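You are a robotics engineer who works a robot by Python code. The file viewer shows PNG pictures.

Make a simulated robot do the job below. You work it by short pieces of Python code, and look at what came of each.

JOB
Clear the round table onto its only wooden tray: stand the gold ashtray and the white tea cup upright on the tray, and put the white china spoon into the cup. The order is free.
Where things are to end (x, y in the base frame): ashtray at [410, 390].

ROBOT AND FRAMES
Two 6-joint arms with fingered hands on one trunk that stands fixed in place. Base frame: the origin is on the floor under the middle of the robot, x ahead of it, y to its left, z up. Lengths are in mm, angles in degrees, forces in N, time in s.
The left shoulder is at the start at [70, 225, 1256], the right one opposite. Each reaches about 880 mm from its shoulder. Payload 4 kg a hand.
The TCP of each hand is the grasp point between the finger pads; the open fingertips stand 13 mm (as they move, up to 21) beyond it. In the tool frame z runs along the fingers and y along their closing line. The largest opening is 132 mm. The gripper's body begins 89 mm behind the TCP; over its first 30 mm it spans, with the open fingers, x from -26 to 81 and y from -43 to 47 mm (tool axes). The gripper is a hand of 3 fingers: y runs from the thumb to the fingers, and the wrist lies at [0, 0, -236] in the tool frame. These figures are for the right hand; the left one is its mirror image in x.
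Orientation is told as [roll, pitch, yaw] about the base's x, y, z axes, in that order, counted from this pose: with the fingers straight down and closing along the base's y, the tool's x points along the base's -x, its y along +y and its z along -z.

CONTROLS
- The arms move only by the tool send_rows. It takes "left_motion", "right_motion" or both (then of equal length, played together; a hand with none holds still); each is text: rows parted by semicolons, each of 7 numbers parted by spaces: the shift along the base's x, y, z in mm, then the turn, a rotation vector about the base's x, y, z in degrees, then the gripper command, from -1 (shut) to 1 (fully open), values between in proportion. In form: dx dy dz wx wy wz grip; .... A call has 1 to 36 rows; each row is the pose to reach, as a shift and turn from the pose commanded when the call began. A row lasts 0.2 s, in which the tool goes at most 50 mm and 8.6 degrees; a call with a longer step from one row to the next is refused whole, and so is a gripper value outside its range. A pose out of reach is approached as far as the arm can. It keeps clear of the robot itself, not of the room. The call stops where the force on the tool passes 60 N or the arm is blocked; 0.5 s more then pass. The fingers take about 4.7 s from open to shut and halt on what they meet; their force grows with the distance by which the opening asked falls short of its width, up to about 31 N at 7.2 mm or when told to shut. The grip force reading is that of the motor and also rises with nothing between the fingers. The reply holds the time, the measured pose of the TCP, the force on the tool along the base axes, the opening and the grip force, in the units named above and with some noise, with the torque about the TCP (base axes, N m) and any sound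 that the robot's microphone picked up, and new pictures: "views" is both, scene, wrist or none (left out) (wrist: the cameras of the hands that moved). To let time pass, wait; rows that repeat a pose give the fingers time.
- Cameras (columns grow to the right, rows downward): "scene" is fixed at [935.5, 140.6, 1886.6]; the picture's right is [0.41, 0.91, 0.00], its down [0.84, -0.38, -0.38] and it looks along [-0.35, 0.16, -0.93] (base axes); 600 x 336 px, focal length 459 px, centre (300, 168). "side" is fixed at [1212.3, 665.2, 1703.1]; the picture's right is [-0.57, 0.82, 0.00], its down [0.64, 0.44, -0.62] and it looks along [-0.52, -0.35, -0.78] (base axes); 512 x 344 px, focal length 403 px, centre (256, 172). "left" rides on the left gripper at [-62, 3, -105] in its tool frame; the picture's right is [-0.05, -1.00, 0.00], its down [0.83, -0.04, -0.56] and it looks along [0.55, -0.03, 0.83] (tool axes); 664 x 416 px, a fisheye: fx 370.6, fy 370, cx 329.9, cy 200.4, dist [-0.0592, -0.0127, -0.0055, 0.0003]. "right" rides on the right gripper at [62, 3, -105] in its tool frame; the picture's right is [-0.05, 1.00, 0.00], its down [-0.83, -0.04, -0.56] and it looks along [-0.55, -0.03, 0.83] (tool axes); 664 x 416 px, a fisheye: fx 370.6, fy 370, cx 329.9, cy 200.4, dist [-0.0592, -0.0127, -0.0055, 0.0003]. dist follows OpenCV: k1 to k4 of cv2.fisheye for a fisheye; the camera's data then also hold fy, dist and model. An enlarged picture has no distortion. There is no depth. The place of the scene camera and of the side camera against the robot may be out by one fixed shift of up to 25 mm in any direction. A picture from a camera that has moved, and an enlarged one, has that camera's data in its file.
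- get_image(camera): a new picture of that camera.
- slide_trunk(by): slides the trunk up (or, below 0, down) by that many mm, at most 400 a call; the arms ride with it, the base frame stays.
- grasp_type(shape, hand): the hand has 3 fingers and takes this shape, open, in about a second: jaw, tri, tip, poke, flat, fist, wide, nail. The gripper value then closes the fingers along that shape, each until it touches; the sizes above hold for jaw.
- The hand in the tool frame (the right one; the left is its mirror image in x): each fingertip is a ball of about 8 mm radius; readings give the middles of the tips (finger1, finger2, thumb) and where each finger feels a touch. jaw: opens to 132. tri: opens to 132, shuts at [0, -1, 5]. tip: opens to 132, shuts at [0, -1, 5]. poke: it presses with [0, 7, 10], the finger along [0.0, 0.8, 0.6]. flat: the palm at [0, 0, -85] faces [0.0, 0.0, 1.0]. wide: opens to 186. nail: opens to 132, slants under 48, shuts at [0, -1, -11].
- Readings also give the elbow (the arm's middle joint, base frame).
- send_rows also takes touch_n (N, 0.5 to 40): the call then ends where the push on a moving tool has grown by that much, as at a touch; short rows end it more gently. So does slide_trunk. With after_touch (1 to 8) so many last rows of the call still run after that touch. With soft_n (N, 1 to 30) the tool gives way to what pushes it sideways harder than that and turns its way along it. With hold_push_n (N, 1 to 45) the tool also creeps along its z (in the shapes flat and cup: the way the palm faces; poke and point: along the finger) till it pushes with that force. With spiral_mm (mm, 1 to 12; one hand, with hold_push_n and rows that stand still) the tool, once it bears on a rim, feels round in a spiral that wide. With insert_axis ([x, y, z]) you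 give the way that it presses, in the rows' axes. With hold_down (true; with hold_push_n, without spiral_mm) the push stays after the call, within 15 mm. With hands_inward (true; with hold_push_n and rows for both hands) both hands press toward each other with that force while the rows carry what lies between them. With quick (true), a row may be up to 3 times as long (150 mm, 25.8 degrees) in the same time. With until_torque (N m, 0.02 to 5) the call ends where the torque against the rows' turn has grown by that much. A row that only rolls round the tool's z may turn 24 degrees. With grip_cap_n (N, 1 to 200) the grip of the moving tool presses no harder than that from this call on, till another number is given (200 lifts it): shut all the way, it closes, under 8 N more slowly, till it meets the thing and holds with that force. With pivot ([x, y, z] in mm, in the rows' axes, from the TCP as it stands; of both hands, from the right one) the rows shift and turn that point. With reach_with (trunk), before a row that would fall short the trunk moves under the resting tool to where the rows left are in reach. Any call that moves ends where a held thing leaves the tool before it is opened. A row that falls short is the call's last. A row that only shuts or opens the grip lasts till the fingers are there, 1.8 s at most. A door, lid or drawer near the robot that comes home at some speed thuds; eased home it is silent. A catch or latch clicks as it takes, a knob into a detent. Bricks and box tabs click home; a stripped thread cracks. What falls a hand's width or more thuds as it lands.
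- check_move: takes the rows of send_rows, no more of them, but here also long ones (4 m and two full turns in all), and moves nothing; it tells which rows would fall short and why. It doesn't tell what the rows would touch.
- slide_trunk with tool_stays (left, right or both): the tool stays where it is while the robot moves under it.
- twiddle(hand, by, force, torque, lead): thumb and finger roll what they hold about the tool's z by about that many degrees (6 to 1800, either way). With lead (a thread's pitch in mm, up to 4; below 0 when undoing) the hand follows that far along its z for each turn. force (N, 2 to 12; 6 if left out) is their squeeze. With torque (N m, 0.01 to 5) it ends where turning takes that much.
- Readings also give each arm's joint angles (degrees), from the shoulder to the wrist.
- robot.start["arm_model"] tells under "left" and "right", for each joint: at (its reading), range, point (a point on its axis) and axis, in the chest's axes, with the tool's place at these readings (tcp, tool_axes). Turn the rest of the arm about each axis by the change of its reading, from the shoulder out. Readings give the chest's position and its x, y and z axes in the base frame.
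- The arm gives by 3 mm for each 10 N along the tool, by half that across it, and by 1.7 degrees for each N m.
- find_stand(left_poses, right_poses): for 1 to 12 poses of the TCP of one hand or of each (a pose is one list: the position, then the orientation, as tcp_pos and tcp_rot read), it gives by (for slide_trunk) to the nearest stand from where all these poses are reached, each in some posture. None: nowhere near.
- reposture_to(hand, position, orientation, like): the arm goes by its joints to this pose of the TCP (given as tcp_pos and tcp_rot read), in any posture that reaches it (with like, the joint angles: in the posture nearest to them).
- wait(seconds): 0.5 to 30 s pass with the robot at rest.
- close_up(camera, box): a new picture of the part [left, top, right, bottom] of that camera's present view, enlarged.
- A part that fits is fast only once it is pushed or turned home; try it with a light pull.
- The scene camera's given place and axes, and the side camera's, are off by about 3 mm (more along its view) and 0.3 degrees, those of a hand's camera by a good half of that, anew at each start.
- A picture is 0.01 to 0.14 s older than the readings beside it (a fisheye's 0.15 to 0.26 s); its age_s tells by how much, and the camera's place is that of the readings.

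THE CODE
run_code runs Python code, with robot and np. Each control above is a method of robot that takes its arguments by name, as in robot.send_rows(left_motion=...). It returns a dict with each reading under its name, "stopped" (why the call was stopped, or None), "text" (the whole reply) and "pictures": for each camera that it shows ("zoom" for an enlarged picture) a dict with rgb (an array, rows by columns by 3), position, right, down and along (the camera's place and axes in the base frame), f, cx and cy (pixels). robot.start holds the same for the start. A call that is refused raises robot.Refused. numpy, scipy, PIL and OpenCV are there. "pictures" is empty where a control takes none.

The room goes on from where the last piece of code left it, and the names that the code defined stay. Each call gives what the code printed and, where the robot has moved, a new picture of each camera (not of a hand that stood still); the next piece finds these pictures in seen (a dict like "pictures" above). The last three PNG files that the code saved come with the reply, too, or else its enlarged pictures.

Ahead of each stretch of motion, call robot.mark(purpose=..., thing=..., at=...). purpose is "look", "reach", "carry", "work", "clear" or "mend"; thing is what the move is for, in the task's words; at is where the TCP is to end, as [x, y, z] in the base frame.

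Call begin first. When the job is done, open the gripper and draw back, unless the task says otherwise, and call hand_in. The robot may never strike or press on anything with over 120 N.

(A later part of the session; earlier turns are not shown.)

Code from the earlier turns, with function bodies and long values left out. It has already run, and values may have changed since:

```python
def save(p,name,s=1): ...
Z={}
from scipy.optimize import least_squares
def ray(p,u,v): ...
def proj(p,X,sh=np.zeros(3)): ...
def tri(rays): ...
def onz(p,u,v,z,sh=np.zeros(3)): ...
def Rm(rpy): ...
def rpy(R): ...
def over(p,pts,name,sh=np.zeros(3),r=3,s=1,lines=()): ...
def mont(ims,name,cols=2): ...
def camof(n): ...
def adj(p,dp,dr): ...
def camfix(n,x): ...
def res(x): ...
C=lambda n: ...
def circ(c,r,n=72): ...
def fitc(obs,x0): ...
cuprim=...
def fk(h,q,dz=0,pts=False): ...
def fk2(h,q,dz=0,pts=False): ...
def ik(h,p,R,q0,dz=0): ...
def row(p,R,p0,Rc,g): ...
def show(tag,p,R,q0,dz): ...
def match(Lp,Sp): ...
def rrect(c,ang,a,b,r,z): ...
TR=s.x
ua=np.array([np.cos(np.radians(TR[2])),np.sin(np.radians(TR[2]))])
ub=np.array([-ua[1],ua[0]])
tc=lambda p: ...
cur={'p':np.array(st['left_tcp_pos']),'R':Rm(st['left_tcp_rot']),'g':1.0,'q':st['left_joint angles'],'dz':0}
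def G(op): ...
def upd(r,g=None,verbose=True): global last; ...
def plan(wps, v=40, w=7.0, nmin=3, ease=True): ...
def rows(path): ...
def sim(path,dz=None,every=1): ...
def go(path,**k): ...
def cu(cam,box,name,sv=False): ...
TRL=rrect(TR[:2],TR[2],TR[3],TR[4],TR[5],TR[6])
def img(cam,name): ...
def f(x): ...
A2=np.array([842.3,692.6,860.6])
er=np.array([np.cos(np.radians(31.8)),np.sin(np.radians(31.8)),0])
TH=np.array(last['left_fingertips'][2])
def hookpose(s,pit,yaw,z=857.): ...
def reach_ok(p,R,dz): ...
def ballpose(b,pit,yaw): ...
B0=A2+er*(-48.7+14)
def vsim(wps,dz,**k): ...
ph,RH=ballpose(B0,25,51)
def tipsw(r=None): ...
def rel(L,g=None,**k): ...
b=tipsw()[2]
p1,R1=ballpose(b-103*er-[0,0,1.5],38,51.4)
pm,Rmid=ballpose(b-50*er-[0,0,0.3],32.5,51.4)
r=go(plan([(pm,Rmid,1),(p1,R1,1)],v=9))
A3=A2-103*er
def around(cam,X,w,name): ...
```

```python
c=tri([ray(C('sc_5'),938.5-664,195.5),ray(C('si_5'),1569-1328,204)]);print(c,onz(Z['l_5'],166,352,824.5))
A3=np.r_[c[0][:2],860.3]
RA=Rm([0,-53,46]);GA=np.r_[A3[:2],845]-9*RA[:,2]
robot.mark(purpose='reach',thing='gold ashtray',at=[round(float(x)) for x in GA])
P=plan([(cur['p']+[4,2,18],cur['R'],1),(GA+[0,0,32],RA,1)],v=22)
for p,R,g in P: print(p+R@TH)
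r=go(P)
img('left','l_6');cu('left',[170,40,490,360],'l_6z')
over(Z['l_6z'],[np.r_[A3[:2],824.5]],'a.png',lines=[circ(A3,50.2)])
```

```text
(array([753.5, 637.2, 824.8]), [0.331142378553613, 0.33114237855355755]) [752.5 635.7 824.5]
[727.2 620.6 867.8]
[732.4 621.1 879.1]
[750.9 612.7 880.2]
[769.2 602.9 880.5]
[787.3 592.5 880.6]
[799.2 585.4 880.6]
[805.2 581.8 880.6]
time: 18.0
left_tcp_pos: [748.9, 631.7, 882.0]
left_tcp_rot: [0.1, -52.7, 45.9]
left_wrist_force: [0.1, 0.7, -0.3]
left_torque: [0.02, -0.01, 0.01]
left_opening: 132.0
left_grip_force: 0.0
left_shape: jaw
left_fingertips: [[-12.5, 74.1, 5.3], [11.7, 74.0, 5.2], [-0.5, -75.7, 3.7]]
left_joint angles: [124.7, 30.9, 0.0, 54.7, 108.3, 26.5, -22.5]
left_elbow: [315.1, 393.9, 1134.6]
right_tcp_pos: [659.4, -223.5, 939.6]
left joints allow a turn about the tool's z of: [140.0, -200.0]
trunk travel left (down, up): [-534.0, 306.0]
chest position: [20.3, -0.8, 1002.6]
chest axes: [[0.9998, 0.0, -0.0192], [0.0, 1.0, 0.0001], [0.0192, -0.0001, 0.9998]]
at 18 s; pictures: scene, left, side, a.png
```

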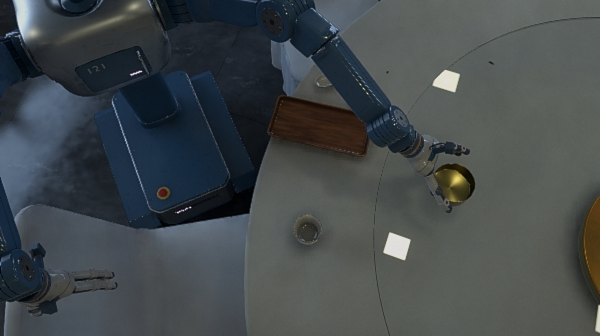

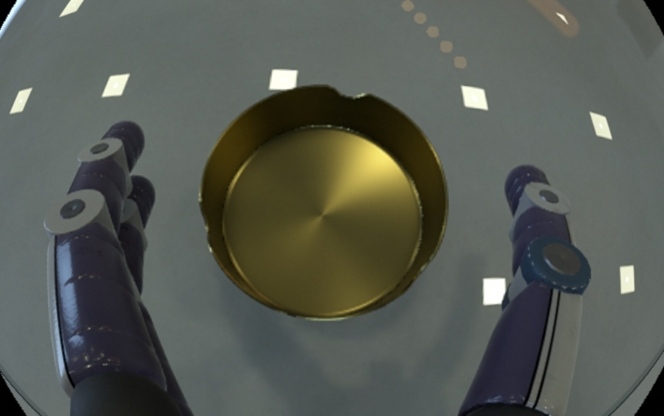

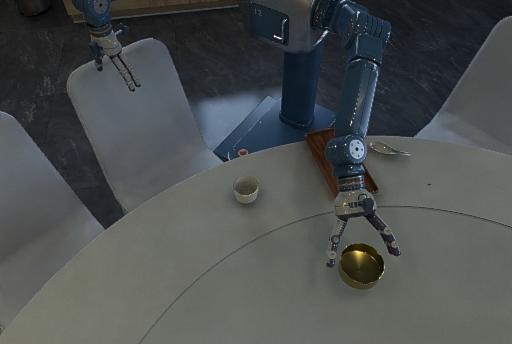

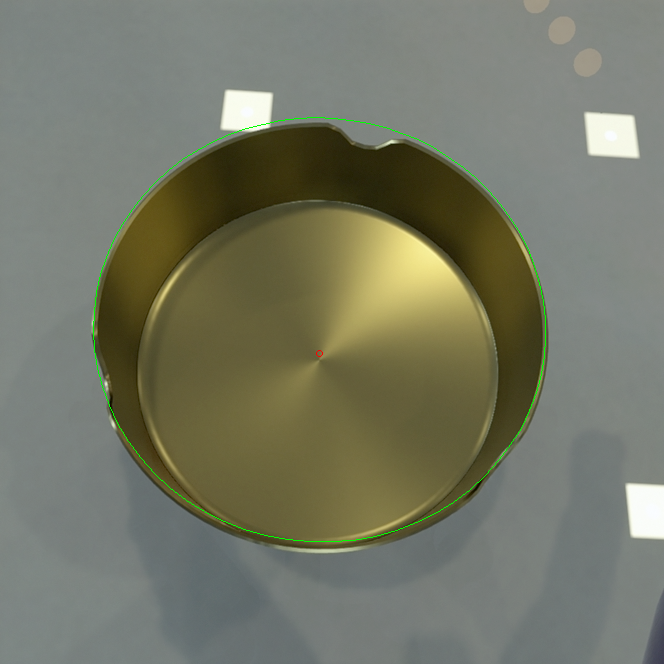

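```python
A3=np.array([752.2,635.8,861.])
GA=np.r_[A3[:2],845.5]-9*RA[:,2]
P=plan([(GA,RA,G(120))],v=12)
P+=[(GA,RA,G(88))]
r=go(P,grip_cap_n=18)
print(tipsw())
cu('left',[130,0,530,400],'l_7z');around('side',A3,40,'si_7')
mont([over(Z['l_7z'],[np.r_[A3[:2],824.5]],None,lines=[circ(A3,50.2)]),over(C('si_7'),[],None)],'m.png')
```

```text
time: 20.5
left_tcp_pos: [747.5, 630.2, 851.0]
left_tcp_rot: [-0.4, -52.6, 46.0]
left_wrist_force: [0.1, -1.2, 0.3]
left_torque: [-0.07, -0.03, 0.0]
left_opening: 89.9
left_grip_force: 16.0
left_shape: jaw
left_fingertips: [[-11.6, 51.7, 4.3], [12.7, 51.2, 4.7], [0.1, -57.3, 5.1]]
left_touch: [[-10.6, 47.3, 5.2], [11.1, 46.3, 7.1], [-0.5, -50.9, 5.1]]
left_joint angles: [122.2, 31.2, 0.0, 56.3, 102.3, 24.3, -15.1]
left_elbow: [320.5, 392.3, 1121.7]
right_tcp_pos: [659.3, -223.4, 939.6]
left joints allow a turn about the tool's z of: [150.0, -190.0]
trunk travel left (down, up): [-534.0, 306.0]
chest position: [20.3, -0.7, 1002.6]
chest axes: [[0.9998, 0.0, -0.0192], [0.0, 1.0, 0.0], [0.0192, 0.0, 0.9998]]
[[717.8 673.8 857.4]
 [708.1 663.1 837.8]
 [791.3 593.  848.1]]
at 21 s; pictures: scene, left, side, m.png
```

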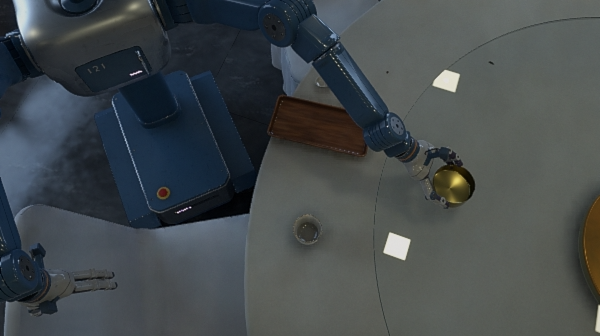

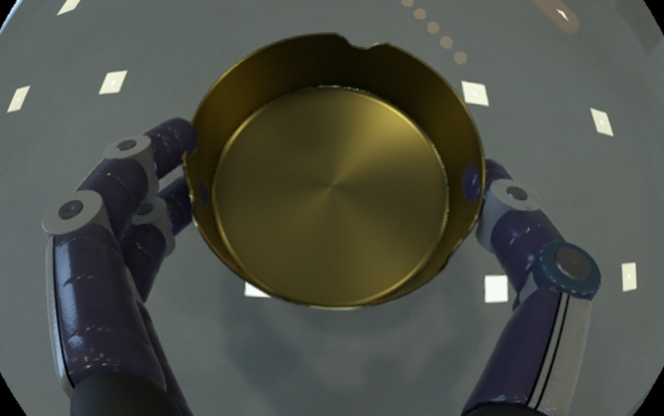

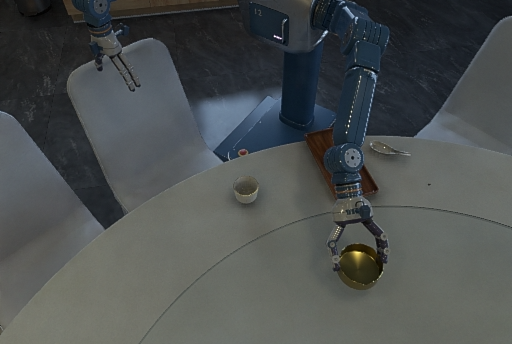

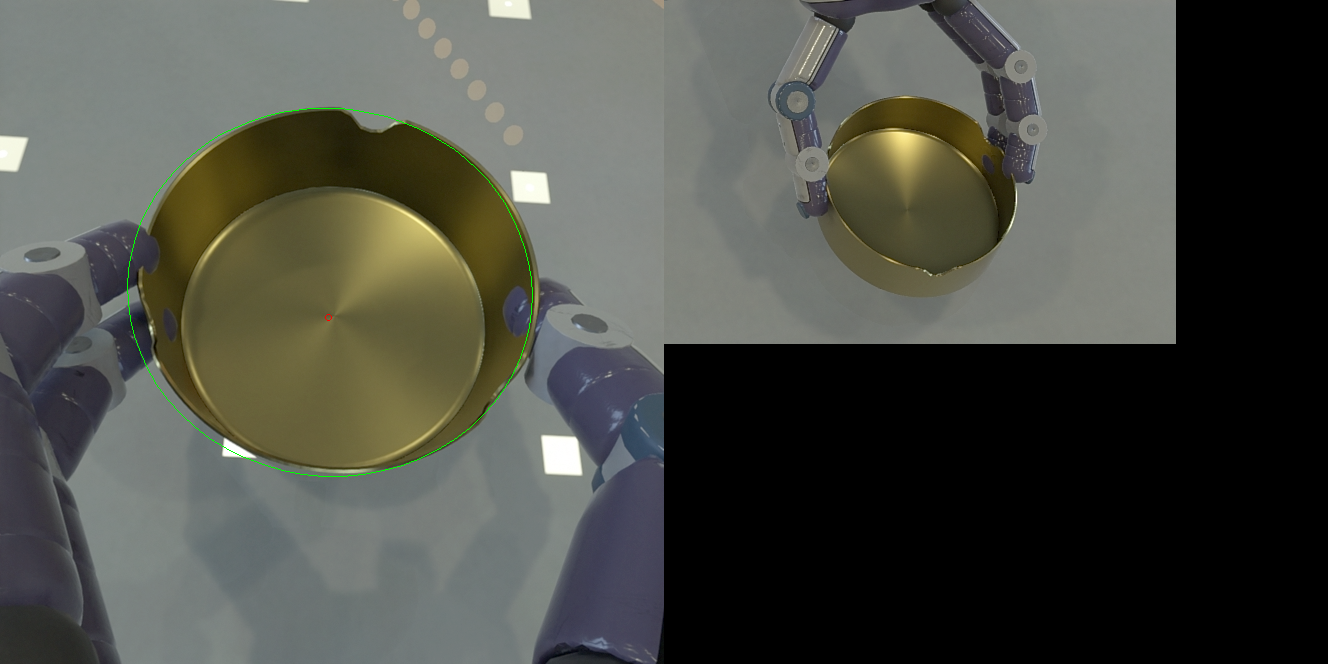

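```python
c0=onz(Z['l_7z'],335,315,825.0);cT=cur['R'].T@(c0-cur['p']);upT=cur['R'].T@np.array([0,0,1.]);print(c0,cT)
RP=Rm([0,-52.6,-33]);TGT=np.array([408.6,391.2])
pP=np.r_[TGT,767]-RP@cT
robot.mark(purpose='carry',thing='gold ashtray',at=[round(float(x)) for x in pP])
RM=Rm([0,-52.6,42]);MID=np.array([630,535,885.]);g=cur['g']
P=plan([(cur['p']+[-6,-4,22],cur['R'],g),(MID,RM,g)],v=28)
r=go(P)
def held(): return cur['p']+cur['R']@cT
def rimheld():
    u=cur['R']@upT;a=np.cross(u,[1,0,0]);a/=np.linalg.norm(a);b=np.cross(u,a);t=np.linspace(0,2*np.pi,73)[:,None]
    return held()+36*u+50.2*(a*np.cos(t)+b*np.sin(t))
cu('left',[130,0,530,400],'l_8z')
over(Z['l_8z'],[held()],'a.png',lines=[rimheld()])
```

```text
[754.4 634.9 825. ] [15.7 -1.6 22.3]
time: 23.5
left_tcp_pos: [629.3, 536.0, 885.7]
left_tcp_rot: [0.1, -53.3, 42.0]
left_wrist_force: [0.3, -0.8, -1.4]
left_torque: [0.0, 0.01, 0.01]
left_opening: 89.0
left_grip_force: 5.1
left_shape: jaw
left_fingertips: [[-11.6, 51.7, 4.3], [12.7, 51.2, 4.7], [0.1, -58.9, 3.8]]
left_touch: [[-10.7, 45.7, 3.7], [9.4, 45.1, 7.1], [-0.8, -52.1, 6.0]]
left_joint angles: [154.5, 42.2, 0.0, 104.4, 58.4, 42.9, 17.0]
left_elbow: [201.7, 442.3, 1206.0]
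right_tcp_pos: [659.3, -223.1, 939.8]
left joints allow a turn about the tool's z of: [190.0, -150.0]
trunk travel left (down, up): [-534.0, 306.0]
chest position: [20.1, -0.4, 1002.6]
chest axes: [[0.9998, 0.0, -0.0191], [0.0, 1.0, -0.0003], [0.0191, 0.0003, 0.9998]]
at 24 s; pictures: scene, left, side, a.png
```

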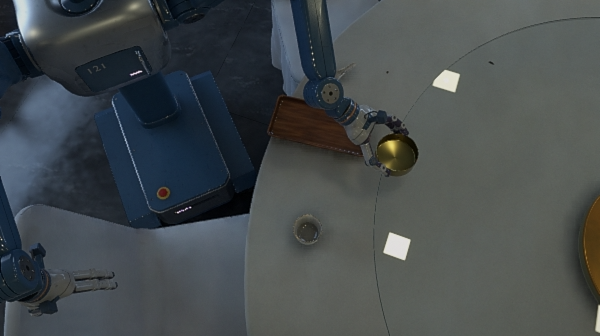

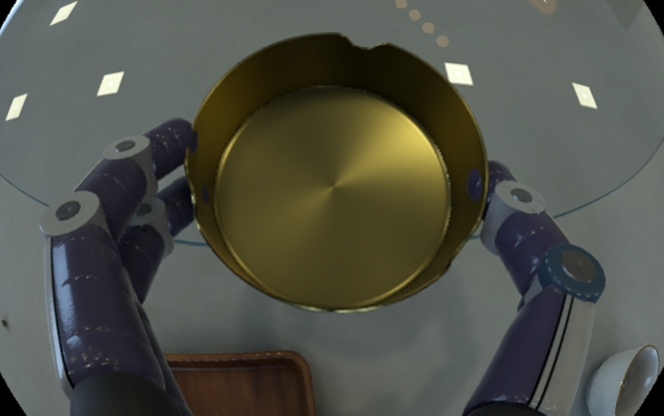

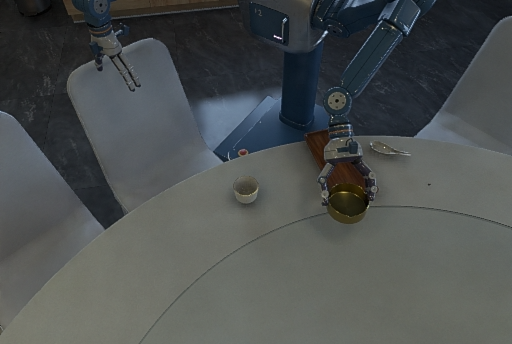

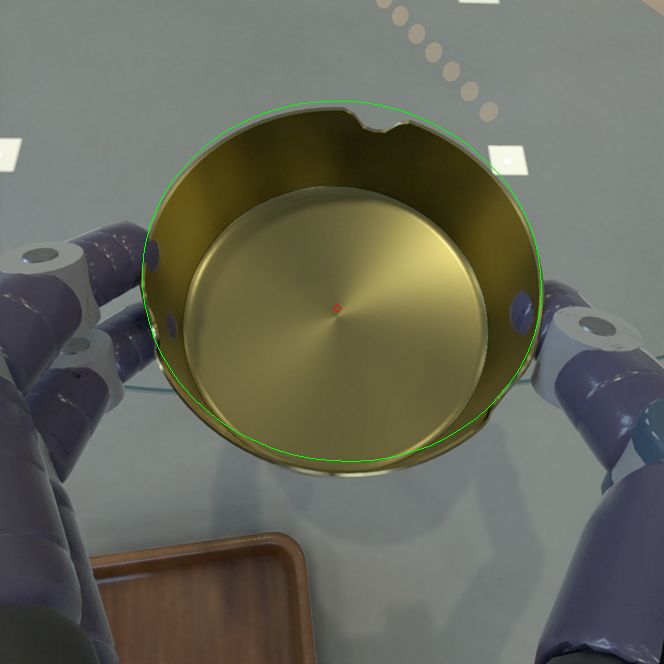

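```python
r=rel([[0,0,0,0,0,0,G(72)]],grip_cap_n=14)
if r['left_grip_force']>6 and r['left_opening']>80:
    r=robot.slide_trunk(by=298,tool_stays='both');upd(r)
cu('left',[130,0,530,400],'l_8z')
over(Z['l_8z'],[held()],'a.png',lines=[rimheld()])
```

```text
time: 24.2
left_tcp_pos: [629.5, 535.9, 885.6]
left_tcp_rot: [0.2, -53.3, 42.0]
left_wrist_force: [0.5, -0.7, -0.9]
left_mean force: [-0.01, -0.02, -0.97]
left_torque: [0.01, 0.01, 0.0]
left_opening: 88.2
left_grip_force: 13.9
left_shape: jaw
left_fingertips: [[-11.6, 51.7, 4.3], [12.7, 51.2, 4.7], [0.1, -56.4, 4.2]]
left_touch: [[-11.5, 47.1, 3.7], [11.1, 46.8, 5.8], [-1.2, -51.0, 4.6]]
left_joint angles: [154.5, 42.2, 0.0, 104.4, 58.5, 42.9, 17.0]
left_elbow: [201.7, 442.3, 1206.0]
right_tcp_pos: [659.5, -223.3, 939.5]
left joints allow a turn about the tool's z of: [190.0, -150.0]
trunk travel left (down, up): [-534.0, 306.0]
chest position: [20.4, -0.6, 1002.6]
chest axes: [[0.9998, 0.0, -0.0193], [0.0, 1.0, -0.0001], [0.0193, 0.0001, 0.9998]]
time: 29.1
left_tcp_pos: [627.8, 535.6, 884.4]
left_tcp_rot: [-0.1, -53.2, 42.3]
left_wrist_force: [0.7, -0.3, -1.3]
left_torque: [-0.01, 0.02, -0.01]
left_opening: 88.0
left_grip_force: 13.8
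left_shape: jaw
left_fingertips: [[-11.6, 51.7, 4.3], [12.7, 51.2, 4.7], [0.1, -56.4, 4.2]]
left_touch: [[-11.1, 47.3, 4.4], [11.1, 46.7, 6.0], [-0.5, -50.6, 4.8]]
left_joint angles: [102.9, 29.1, 0.0, 85.5, 22.2, 40.8, 76.4]
left_elbow: [351.4, 383.5, 1328.1]
right_tcp_pos: [658.3, -225.1, 938.3]
trunk travel left (down, up): [-832.0, 8.0]
chest position: [24.6, 0.7, 1295.8]
chest axes: [[0.9998, 0.0, -0.0193], [0.0, 1.0, -0.0001], [0.0193, 0.0001, 0.9998]]
at 29 s; pictures: scene, side, a.png
```

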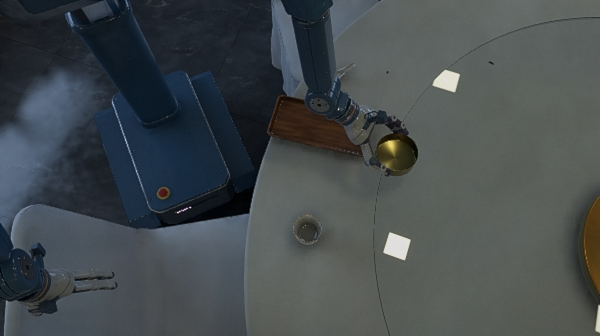

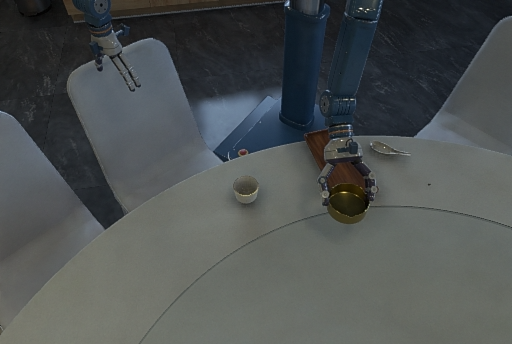

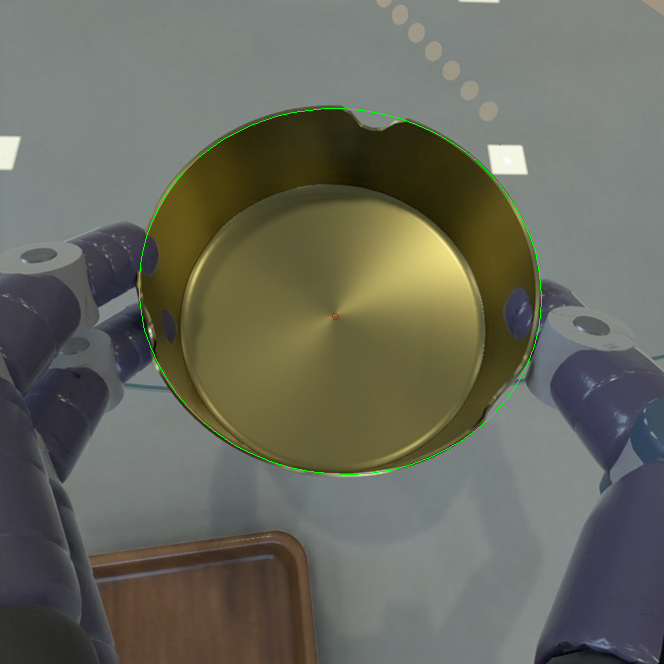

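```python
g=cur['g']
P=plan([([515,455,864],Rm([0,-52.6,7]),g),(pP+[0,0,25],RP,g)],v=30,w=6.5)
for p,R,_ in P:
    c=p+R@cT;print(c,round(np.linalg.norm(c[:2]-[1107.7,1019.2])-690-50))
t=robot.check_move(left_motion=rows(P+[(pP,RP,g)]))['text'];print(t)
sim(P,every=3)
if t.startswith('every'):
    r=go(P)
    img('left','l_9');around('scene',[420,400,780],45,'sc_9');around('side',[420,400,780],42,'si_9')
    print(held(),tc(held()))
    over(Z['l_9'],[held()],'a.png',s=2,lines=[TRL,rimheld()])
    mont([over(C(n),[],None,lines=[TRL,rimheld()]) for n in ['sc_9','si_9']],'m.png')
```

```text
[628.2 534.3 857.8] -58
[614.5 522.8 856.1] -40
[594.2 506.2 853.1] -14
[574.1 490.5 849.5] 11
[554.4 475.8 845.4] 36
[535.1 462.2 840.9] 59
[516.2 449.9 836.1] 81
[497.5 438.2 830.5] 103
[479.1 427.2 824.1] 123
[461.  416.8 817. ] 144
[443.2 407.3 809.2] 163
[425.7 398.7 800.9] 182
[414.3 393.6 795. ] 194
[408.6 391.2 792. ] 200
every row is in reach
left fingertips at the last pose, as now bent (base frame): [[441.0, 434.0, 800.0], [428.0, 441.0, 781.0], [375.0, 347.0, 791.0]]
0 [620.7 530.  883.7] [ -0.1 -53.2  40.2] q [103.8  30.3   0.   88.2  18.2  42.3  77.5] 0.0
3 [565.9 488.6 875.5] [  0.  -52.9  23.4] q [106.7  41.5   0.  102.3  -9.   51.   77.1] 0.0
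6 [507.9 450.8 862.1] [  0.  -52.6   4.6] q [107.3  57.1   0.  108.4 -37.1  49.8  69.1] 0.0
9 [453.5 420.3 843. ] [  0.  -52.6 -14.2] q [105.6  68.7   0.  106.9 -67.3  42.5  70.2] 0.0
12 [408.  399.1 821. ] [  0.  -52.6 -30.9] q [ 98.7  68.4   0.  101.1 -91.9  44.8  79.9] 0.0
13 [402.6 397.  818. ] [  0.  -52.6 -33. ] q [ 97.5  67.7   0.  100.2 -94.2  45.7  80.9] 0.0
time: 32.9
left_tcp_pos: [402.8, 396.8, 818.9]
left_tcp_rot: [0.4, -53.0, -33.2]
left_wrist_force: [-0.3, 0.0, 0.3]
left_torque: [-0.03, 0.01, 0.0]
left_opening: 88.0
left_grip_force: 14.0
left_shape: jaw
left_fingertips: [[-11.6, 51.7, 4.3], [12.7, 51.2, 4.7], [0.1, -56.4, 4.2]]
left_touch: [[-10.5, 47.1, 4.0], [10.8, 46.0, 5.4], [-1.1, -51.9, 4.4]]
left_joint angles: [95.9, 66.2, 0.0, 99.5, -92.9, 47.9, 80.6]
left_elbow: [201.1, 521.1, 1283.0]
right_tcp_pos: [658.3, -225.3, 938.3]
left joints allow a turn about the tool's z of: [250.0, -90.0]
trunk travel left (down, up): [-832.0, 8.0]
chest position: [25.7, 0.0, 1298.7]
chest axes: [[0.9998, 0.0, -0.0193], [0.0, 1.0, -0.0001], [0.0193, 0.0001, 0.9998]]
[409.  391.  792.9] [-55.8  -1.5]
at 33 s; pictures: scene, left, side, a.png, m.png
```

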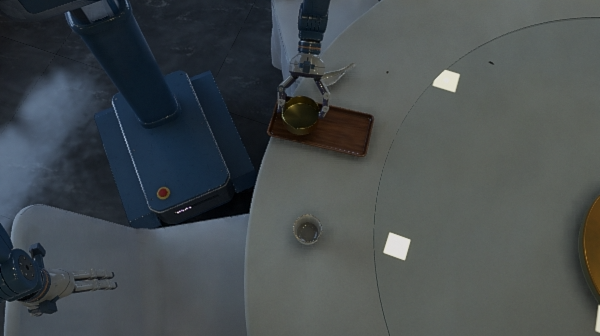

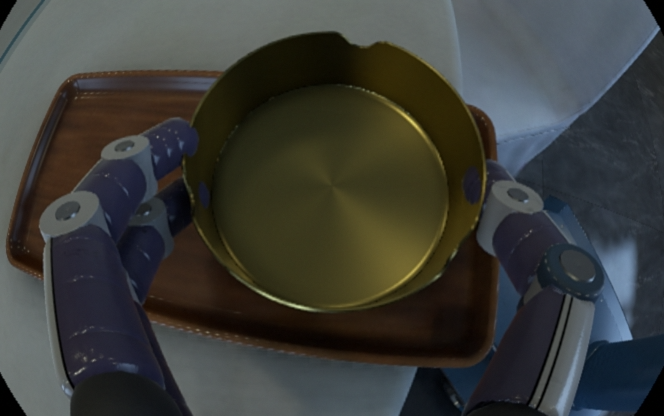

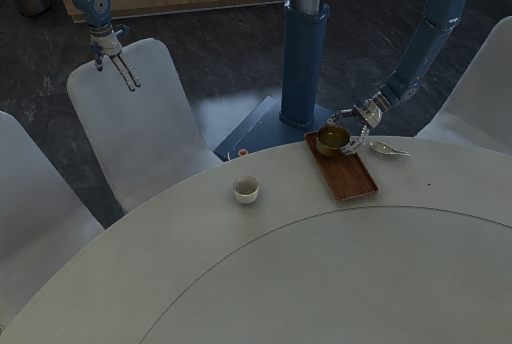

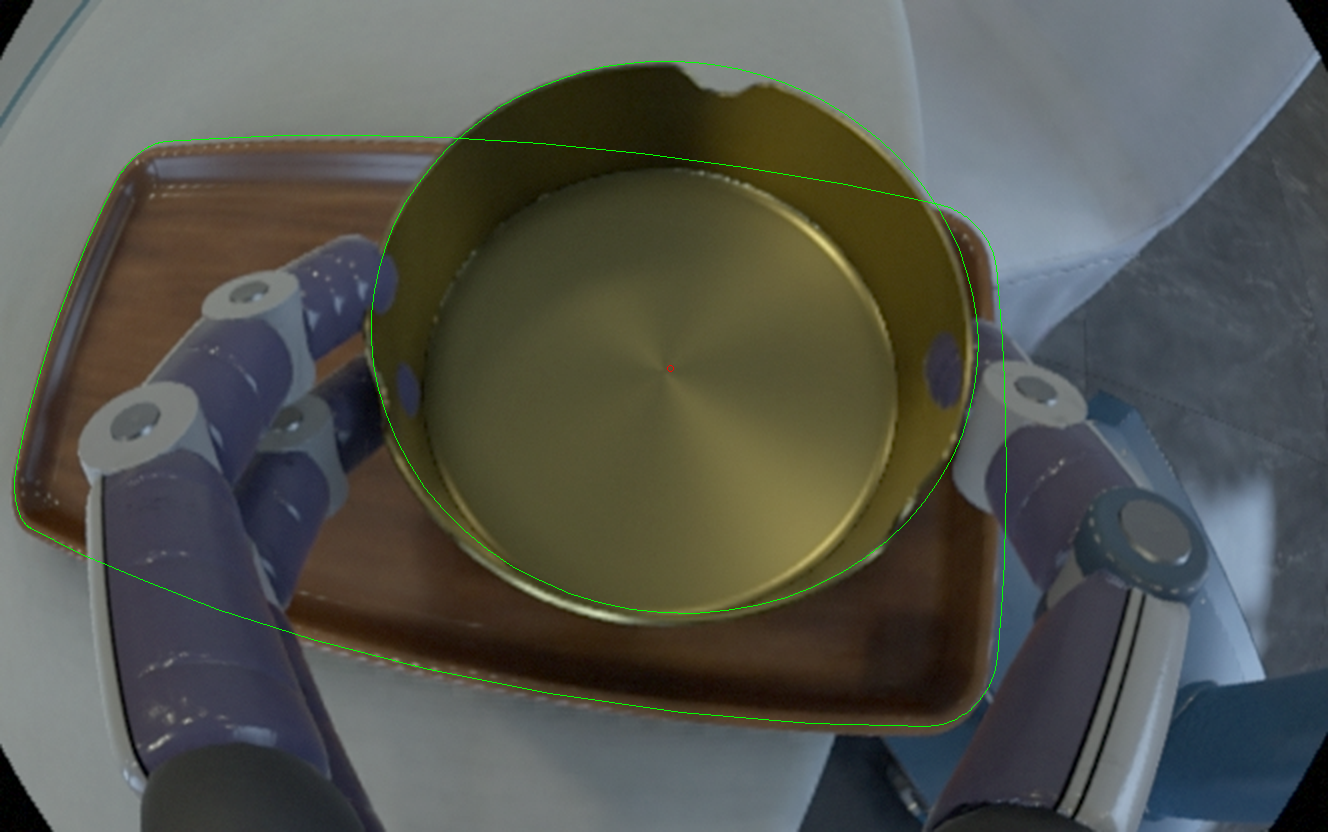

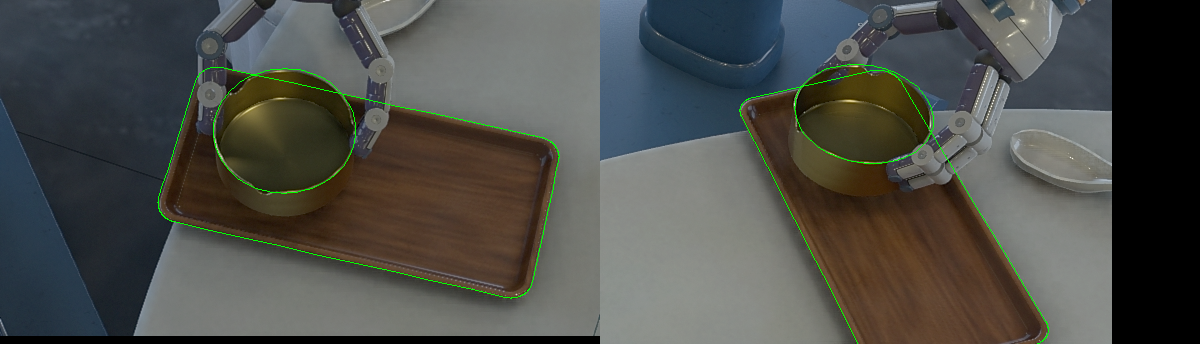

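```python
D=[5,10,15,19,22,24,25.5,27,28.5,30,31.5,33]
r=rel([[ub[0]*0.8*min(1,d/15),ub[1]*0.8*min(1,d/15),-d] for d in D],touch_n=3)
print(r['stopped'],held(),tc(held()),tipsw())
around('scene',[420,400,780],40,'sc_9');around('side',[420,400,780],36,'si_9')
mont([over(C(n),[],None,s=1.5) for n in ['sc_9','si_9']],'m.png')
```

```text
time: 35.0
left_tcp_pos: [402.7, 397.1, 795.3]
left_tcp_rot: [0.1, -53.0, -33.2]
left_wrist_force: [-0.6, -0.1, 0.0]
left_torque: [-0.05, 0.05, -0.04]
left_opening: 87.7
left_grip_force: 13.2
left_shape: jaw
left_fingertips: [[-11.6, 51.7, 4.3], [12.7, 51.2, 4.7], [0.1, -56.4, 4.2]]
left_touch: [[-10.5, 46.4, 3.9], [10.9, 45.4, 6.3], [-1.1, -51.3, 4.7]]
left_joint angles: [87.2, 57.7, 0.0, 94.9, -85.8, 56.5, 81.4]
left_elbow: [244.6, 495.9, 1261.3]
right_tcp_pos: [658.2, -225.3, 938.4]
left joints allow a turn about the tool's z of: [250.0, -80.0]
trunk travel left (down, up): [-832.0, 8.0]
chest position: [25.5, -0.1, 1298.7]
chest axes: [[0.9998, 0.0, -0.0191], [0.0, 1.0, -0.0001], [0.0191, 0.0001, 0.9998]]
stopped in row 8 (left hand): the force on the tool changed by as much as was asked; the commanded pose now lies on the row's line, as far along as the tool got
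stopped in row 8 (left hand): the force on the tool changed by as much as was asked; the commanded pose now lies on the row's line, as far along as the tool got [408.9 391.2 769.3] [-55.8  -1.2] [[439.7 434.7 802. ]
 [427.4 442.1 782.4]
 [374.6 348.1 792.6]]
at 35 s; pictures: scene, left, side, m.png
```

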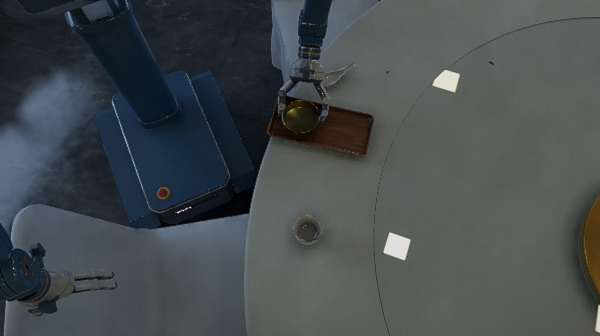

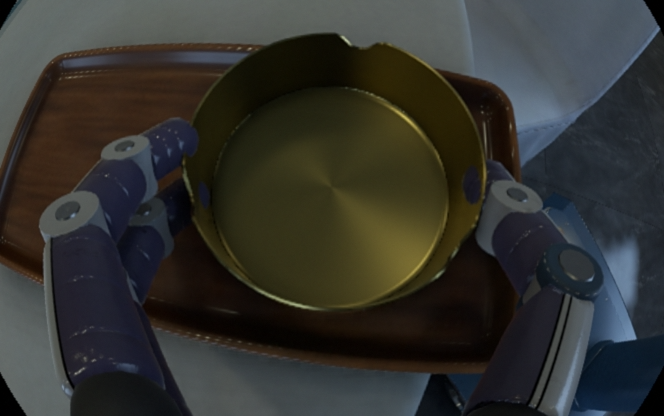

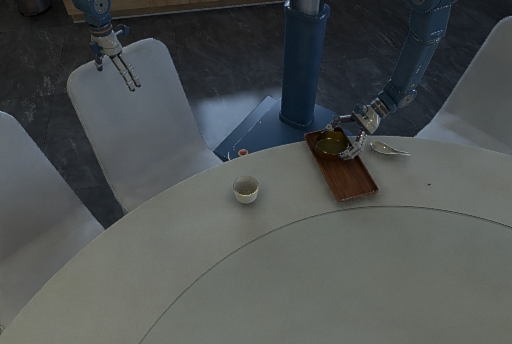

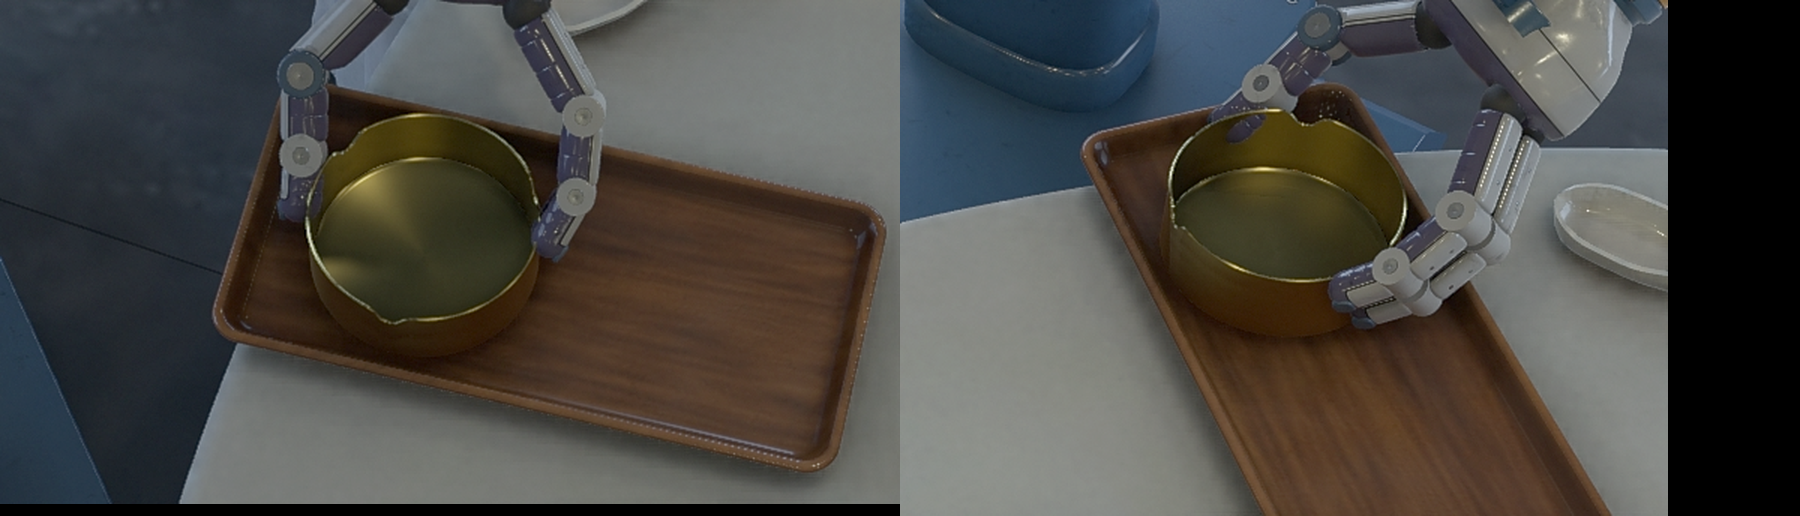

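```python
keep=dict(cur)
CUP=np.array([699.5,274.8,818.])
RC=Rm([0,-44,22]);GC=np.r_[CUP[:2],799]-4*RC[:,2]
fw=np.array([np.cos(np.radians(-33)),np.sin(np.radians(-33)),0])
PREC=GC-55*RC[:,2]+[0,0,12]
W1=[(cur['p']+25*fw+[0,0,44],cur['R'],G(120)),(np.array([530,325,862.]),Rm([0,-52,-5]),G(114)),(PREC,RC,G(104))]
vsim(W1,43);vsim([(GC,RC,0)],43)
CT=TR[:2]+62*ua;RC2=Rm([0,-44,62]);GC2=np.r_[CT,806]-4*RC2[:,2]
vsim([(GC+[-10,10,40],RC,0),(np.array([590,390,855]),Rm([0,-44,42]),0),(GC2+[0,0,30],RC2,0),(GC2,RC2,0)],43)
RS=Rm([0,10,90]);GS=np.array([315.5,586,790.])
vsim([(GC2-30*RC2[:,2]+[0,0,30],RC2,0),(np.array([385,520,865]),Rm([0,-22,80]),0),(GS+[0,0,35],RS,0),(GS,RS,0)],43)
RD=Rm([0,-45,75])
vsim([(GS+[15,0,35],RS,0),(np.array([420,560,890]),Rm([0,-25,82]),0),(np.r_[CT+[5,25],925],RD,0),(np.r_[CT+[5,25],870],RD,0)],43)
cur.update(keep)
```

```text
0 [406.6 394.4 806.8] [  0.1 -53.  -33.2] q [ 91.1  60.5   0.   97.2 -88.2  52.9  80.9] 0.0
2 [436.  376.1 845.3] [  0.  -52.9 -29.1] q [104.9  68.1   0.  106.5 -84.6  39.9  74.7] 0.0
4 [484.2 349.3 858.5] [ -0.1 -52.4 -16. ] q [103.6  51.4   0.  113.2 -51.2  52.   67.1] 0.0
6 [538.6 320.5 862. ] [ -0.2 -51.4  -2.9] q [102.3  28.    0.  113.3 -22.9  61.1  77.3] 0.0
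8 [597.2 290.7 860.5] [ -0.7 -47.7  10. ] q [103.7   8.3   0.  106.    2.5  51.3  88.4] 0.0
10 [650.4 264.8 855.2] [ -0.2 -44.6  20.1] q [102.6  -2.8   0.   92.8  26.2  36.4  85.4] 0.0
11 [661.5 259.4 853.4] [  0. -44.  22.] q [101.9  -4.4   0.   89.2  32.6  33.5  82.1] 0.0

0 [667.4 261.8 844.8] [ -0. -44.  22.] q [100.1  -3.8   0.   86.5  33.   32.8  81. ] 0.0
2 [691.  271.4 810.5] [ -0. -44.  22.] q [92.5 -2.   0.  74.4 35.4 29.2 76. ] 0.0
3 [696.9 273.8 801.9] [ -0. -44.  22.] q [90.4 -1.6  0.  71.  36.4 28.1 74.4] 0.0

0 [695.2 275.4 814.2] [ -0. -44.  22.] q [92.8 -1.5  0.  74.  35.5 28.5 75.3] 0.0
2 [668.1 304.6 848.3] [  0.  -44.   27.5] q [100.3   0.6   0.   85.4  36.2  32.3  78.2] 0.0
4 [618.2 360.9 854.2] [  0.  -44.   36.9] q [103.    6.5   0.   94.2  36.6  38.3  81.9] 0.0
6 [564.  413.3 854.4] [  0.  -44.   46.2] q [104.3  13.8   0.  100.9  36.6  44.1  84.7] 0.0
8 [505.9 461.2 849.1] [  0.  -44.   54.5] q [104.3  22.7   0.  105.9  34.6  49.9  87. ] 0.0
10 [480.5 481.3 821.5] [  0. -44.  62.] q [ 99.2  22.9   0.  102.1  38.9  49.6  90.7] 0.0
11 [480.5 481.3 808.9] [  0. -44.  62.] q [ 96.8  21.9   0.  100.   39.   49.   91.9] 0.0

0 [479.5 476.6 820.3] [  0. -44.  62.] q [ 98.9  22.    0.  102.4  39.3  49.8  91.4] 0.0
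2 [465.1 464.2 861.5] [ -0.5 -41.6  64.3] q [108.1  24.9   0.  111.6  41.3  50.9  88.6] 0.0
4 [424.8 489.3 864.3] [ -1.  -31.5  72.7] q [116.   41.7   0.  113.9  44.9  45.5  76. ] 0.0
6 [383.3 521.4 865. ] [ -0.1 -21.3  80.2] q [128.3  67.1   0.  112.4  55.7  47.8  48.1] 0.0
8 [347.9 553.5 858.1] [-0.7 -8.9 84.2] q [142.7  90.    0.  101.9  70.2  57.6  15.5] 18.7
10 [320.3 581.1 839.4] [-0.5  3.5 88. ] q [138.3  90.    0.   85.4  99.6  51.7 -11.9] 21.6
12 [315.5 586.  802.4] [ 0. 10. 90.] q [141.5  98.7   0.   80.1 101.9  52.5 -20.6] 0.0
13 [315.5 586.  790. ] [ 0. 10. 90.] q [148.4 105.6   0.   78.1  93.8  57.8 -20.4] 0.0

0 [319.9 586.  801.9] [ 0. 10. 90.] q [145.3 101.5   0.   79.5  98.1  55.7 -19.9] 0.0
2 [346.2 584.8 842.6] [-0.4  3.5 88.5] q [140.6  90.    0.   85.6  98.6  51.5 -10.4] 8.6
4 [378.3 576.5 866.5] [-0.6 -9.5 85.6] q [146.   90.    0.   97.3  73.5  57.   11. ] 5.2
6 [413.  562.9 885.8] [ -0.2 -22.5  82.6] q [130.9  65.9   0.  104.6  65.2  46.5  39. ] 0.0
8 [461.7 530.6 912.5] [ -0.4 -35.2  78.6] q [122.8  42.6   0.  107.8  60.2  47.2  62.4] 0.0
10 [486.8 508.7 908.1] [ -0. -45.  75.] q [114.5  27.8   0.  106.4  57.8  50.9  76.5] 0.0
12 [486.8 508.7 870. ] [ -0. -45.  75.] q [107.2  24.9   0.  101.3  57.1  48.5  80.8] 0.0
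at 35 s; pictures: none, as the robot has not moved
```

```python
robot.mark(purpose='clear',thing='gold ashtray',at=[round(float(x)) for x in W1[0][0]])
r=rel([[0,0,0,0,0,0,G(120)]])
print(tipsw())
if r['left_opening']>113:
    robot.mark(purpose='reach',thing='white tea cup',at=[round(float(x)) for x in GC])
    W1=[(cur['p']+18*fw+[0,0,44],cur['R'],G(120)),(np.array([530,325,862.]),Rm([0,-52,-5]),G(114)),(PREC,RC,G(104))]
    P=plan(W1,v=36)
    t=robot.check_move(left_motion=rows(P))['text'];print(t)
    if t.startswith('every'):
        r=go(P)
        img('left','l_10');cu('left',[200,20,460,280],'l_10z')
        around('scene',[440,435,780],55,'sc_9');around('side',[440,435,780],48,'si_9')
        over(Z['l_10z'],[],'a.png',lines=[circ(CUP,34.9)])
        mont([over(C(n),[[410,390,769]],None,s=1.3,lines=[TRL,circ([410,390,805],50.2)]) for n in ['sc_9','si_9']],'m.png')
```

```text
time: 36.4
left_tcp_pos: [402.8, 397.2, 795.4]
left_tcp_rot: [0.4, -53.0, -33.3]
left_wrist_force: [0.3, 0.0, 0.4]
left_mean force: [0.07, 0.11, -0.24]
left_torque: [0.0, 0.0, -0.02]
left_opening: 120.0
left_grip_force: 0.1
left_shape: jaw
left_fingertips: [[-11.0, 68.1, 4.8], [12.2, 69.5, 5.0], [-0.3, -69.0, 4.5]]
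left_joint angles: [87.1, 57.6, 0.0, 94.9, -85.7, 56.6, 81.2]
left_elbow: [241.8, 499.1, 1260.4]
right_tcp_pos: [658.3, -225.3, 938.5]
left joints allow a turn about the tool's z of: [250.0, -80.0]
trunk travel left (down, up): [-832.0, 8.0]
chest position: [25.5, -0.1, 1298.7]
chest axes: [[0.9998, 0.0, -0.0191], [0.0, 1.0, 0.0], [0.0191, 0.0, 0.9998]]
[[448.6 448.6 801.6]
 [437.9 457.4 782.9]
 [368.4 337.3 792.6]]
every row is in reach
left fingertips at the last pose, as now bent (base frame): [[647.0, 328.0, 858.0], [631.0, 322.0, 841.0], [690.0, 197.0, 850.0]]
time: 39.4
left_tcp_pos: [662.2, 259.6, 854.1]
left_tcp_rot: [0.0, -43.7, 21.8]
left_wrist_force: [0.7, -0.2, 0.4]
left_torque: [-0.01, -0.01, 0.03]
left_opening: 103.4
left_grip_force: 0.0
left_shape: jaw
left_fingertips: [[-12.0, 60.3, 5.2], [11.6, 59.7, 5.1], [0.4, -60.9, 4.1]]
left_joint angles: [102.2, -4.3, 0.0, 89.4, 32.5, 33.2, 81.9]
left_elbow: [393.0, 202.3, 1340.0]
right_tcp_pos: [658.8, -225.4, 938.8]
left joints allow a turn about the tool's z of: [250.0, -90.0]
trunk travel left (down, up): [-832.0, 8.0]
chest position: [25.6, -0.3, 1298.7]
chest axes: [[0.9998, -0.0001, -0.0192], [0.0001, 1.0, 0.0001], [0.0192, -0.0001, 0.9998]]
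at 39 s; pictures: scene, left, side, a.png, m.png
```

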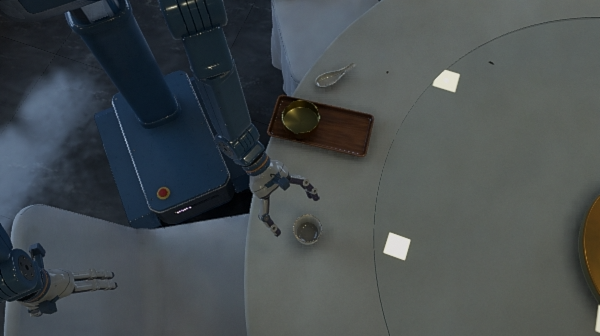

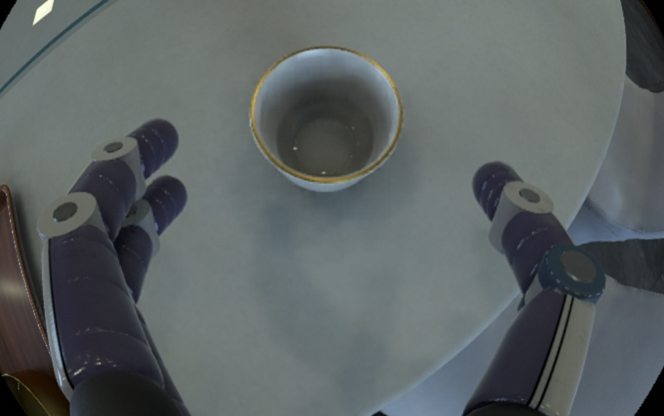

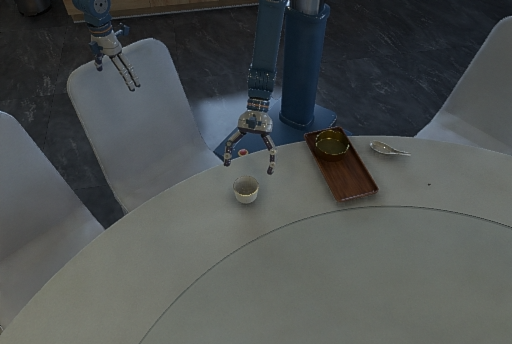

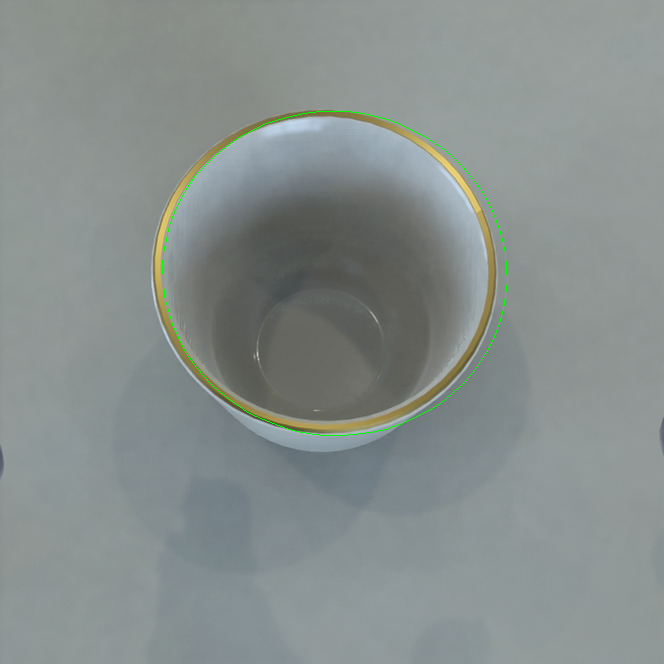

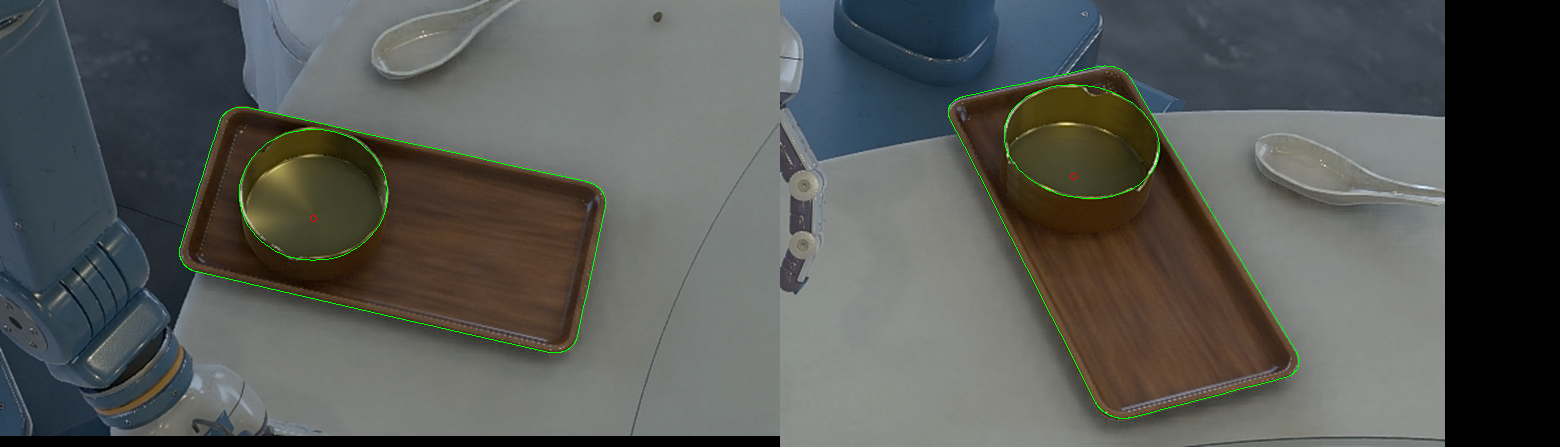

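```python
o_l=[(152,268),(497,268),(325,109),(322,436),(205,152),(444,152),(200,386),(446,388)]
def f(x): return [np.linalg.norm(onz(Z['l_10z'],u,v,818)[:2]-x[:2])-x[2] for u,v in o_l]
s=least_squares(f,[700,275,35]);print(s.x,s.fun);CUP=np.r_[s.x[:2],818]
for z in [762,764,766,768]: print(z,onz(Z['l_10z'],320,350,z),np.linalg.norm(onz(Z['l_10z'],257,350,z)-onz(Z['l_10z'],383,350,z)))
GC=np.r_[CUP[:2],801]-4*RC[:,2]
P=plan([(GC,RC,G(90))],v=20)+[(GC,RC,G(50))]
r=go(P,grip_cap_n=10)
print(tipsw())
cu('left',[170,20,490,340],'l_11z');around('side',CUP,32,'si_11')
mont([over(Z['l_11z'],[],None,lines=[circ(CUP,34.9)]),over(C('si_11'),[],None,lines=[circ(cuprim[0][:3],34.9)])],'m.png')
```

```text
[699.  276.9  35.2] [-0.2 -0.2 -0.2  0.2 -0.1  0.5  0.3 -0.3]
762 [699.8 277.2 762. ] 34.21371196760627
764 [699.2 277.  764. ] 33.886464603018936
766 [698.5 276.8 766. ] 33.55921723843155
768 [697.9 276.5 768. ] 33.231969873844214
time: 42.5
left_tcp_pos: [695.5, 276.3, 802.9]
left_tcp_rot: [0.3, -44.0, 22.1]
left_wrist_force: [0.6, 0.0, -0.2]
left_torque: [0.0, 0.02, 0.0]
left_opening: 58.8
left_grip_force: 9.9
left_shape: jaw
left_fingertips: [[-12.2, 36.2, 5.2], [11.7, 34.7, 4.5], [0.2, -40.1, 4.2]]
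left_touch: [[-10.5, 32.2, 4.4], [10.2, 29.1, 5.0], [0.1, -33.1, 2.3]]
left_joint angles: [90.9, -1.5, 0.0, 71.8, 36.5, 28.4, 74.3]
left_elbow: [393.1, 214.4, 1276.1]
right_tcp_pos: [659.4, -225.5, 940.0]
left joints allow a turn about the tool's z of: [240.0, -100.0]
trunk travel left (down, up): [-832.0, 8.0]
chest position: [25.7, -0.1, 1298.7]
chest axes: [[0.9998, 0.0, -0.0193], [0.0, 1.0, -0.0001], [0.0193, 0.0001, 0.9998]]
[[693.2 314.5 807.8]
 [677.4 306.4 791.7]
 [713.3 240.3 799.6]]
at 42 s; pictures: scene, left, side, m.png
```

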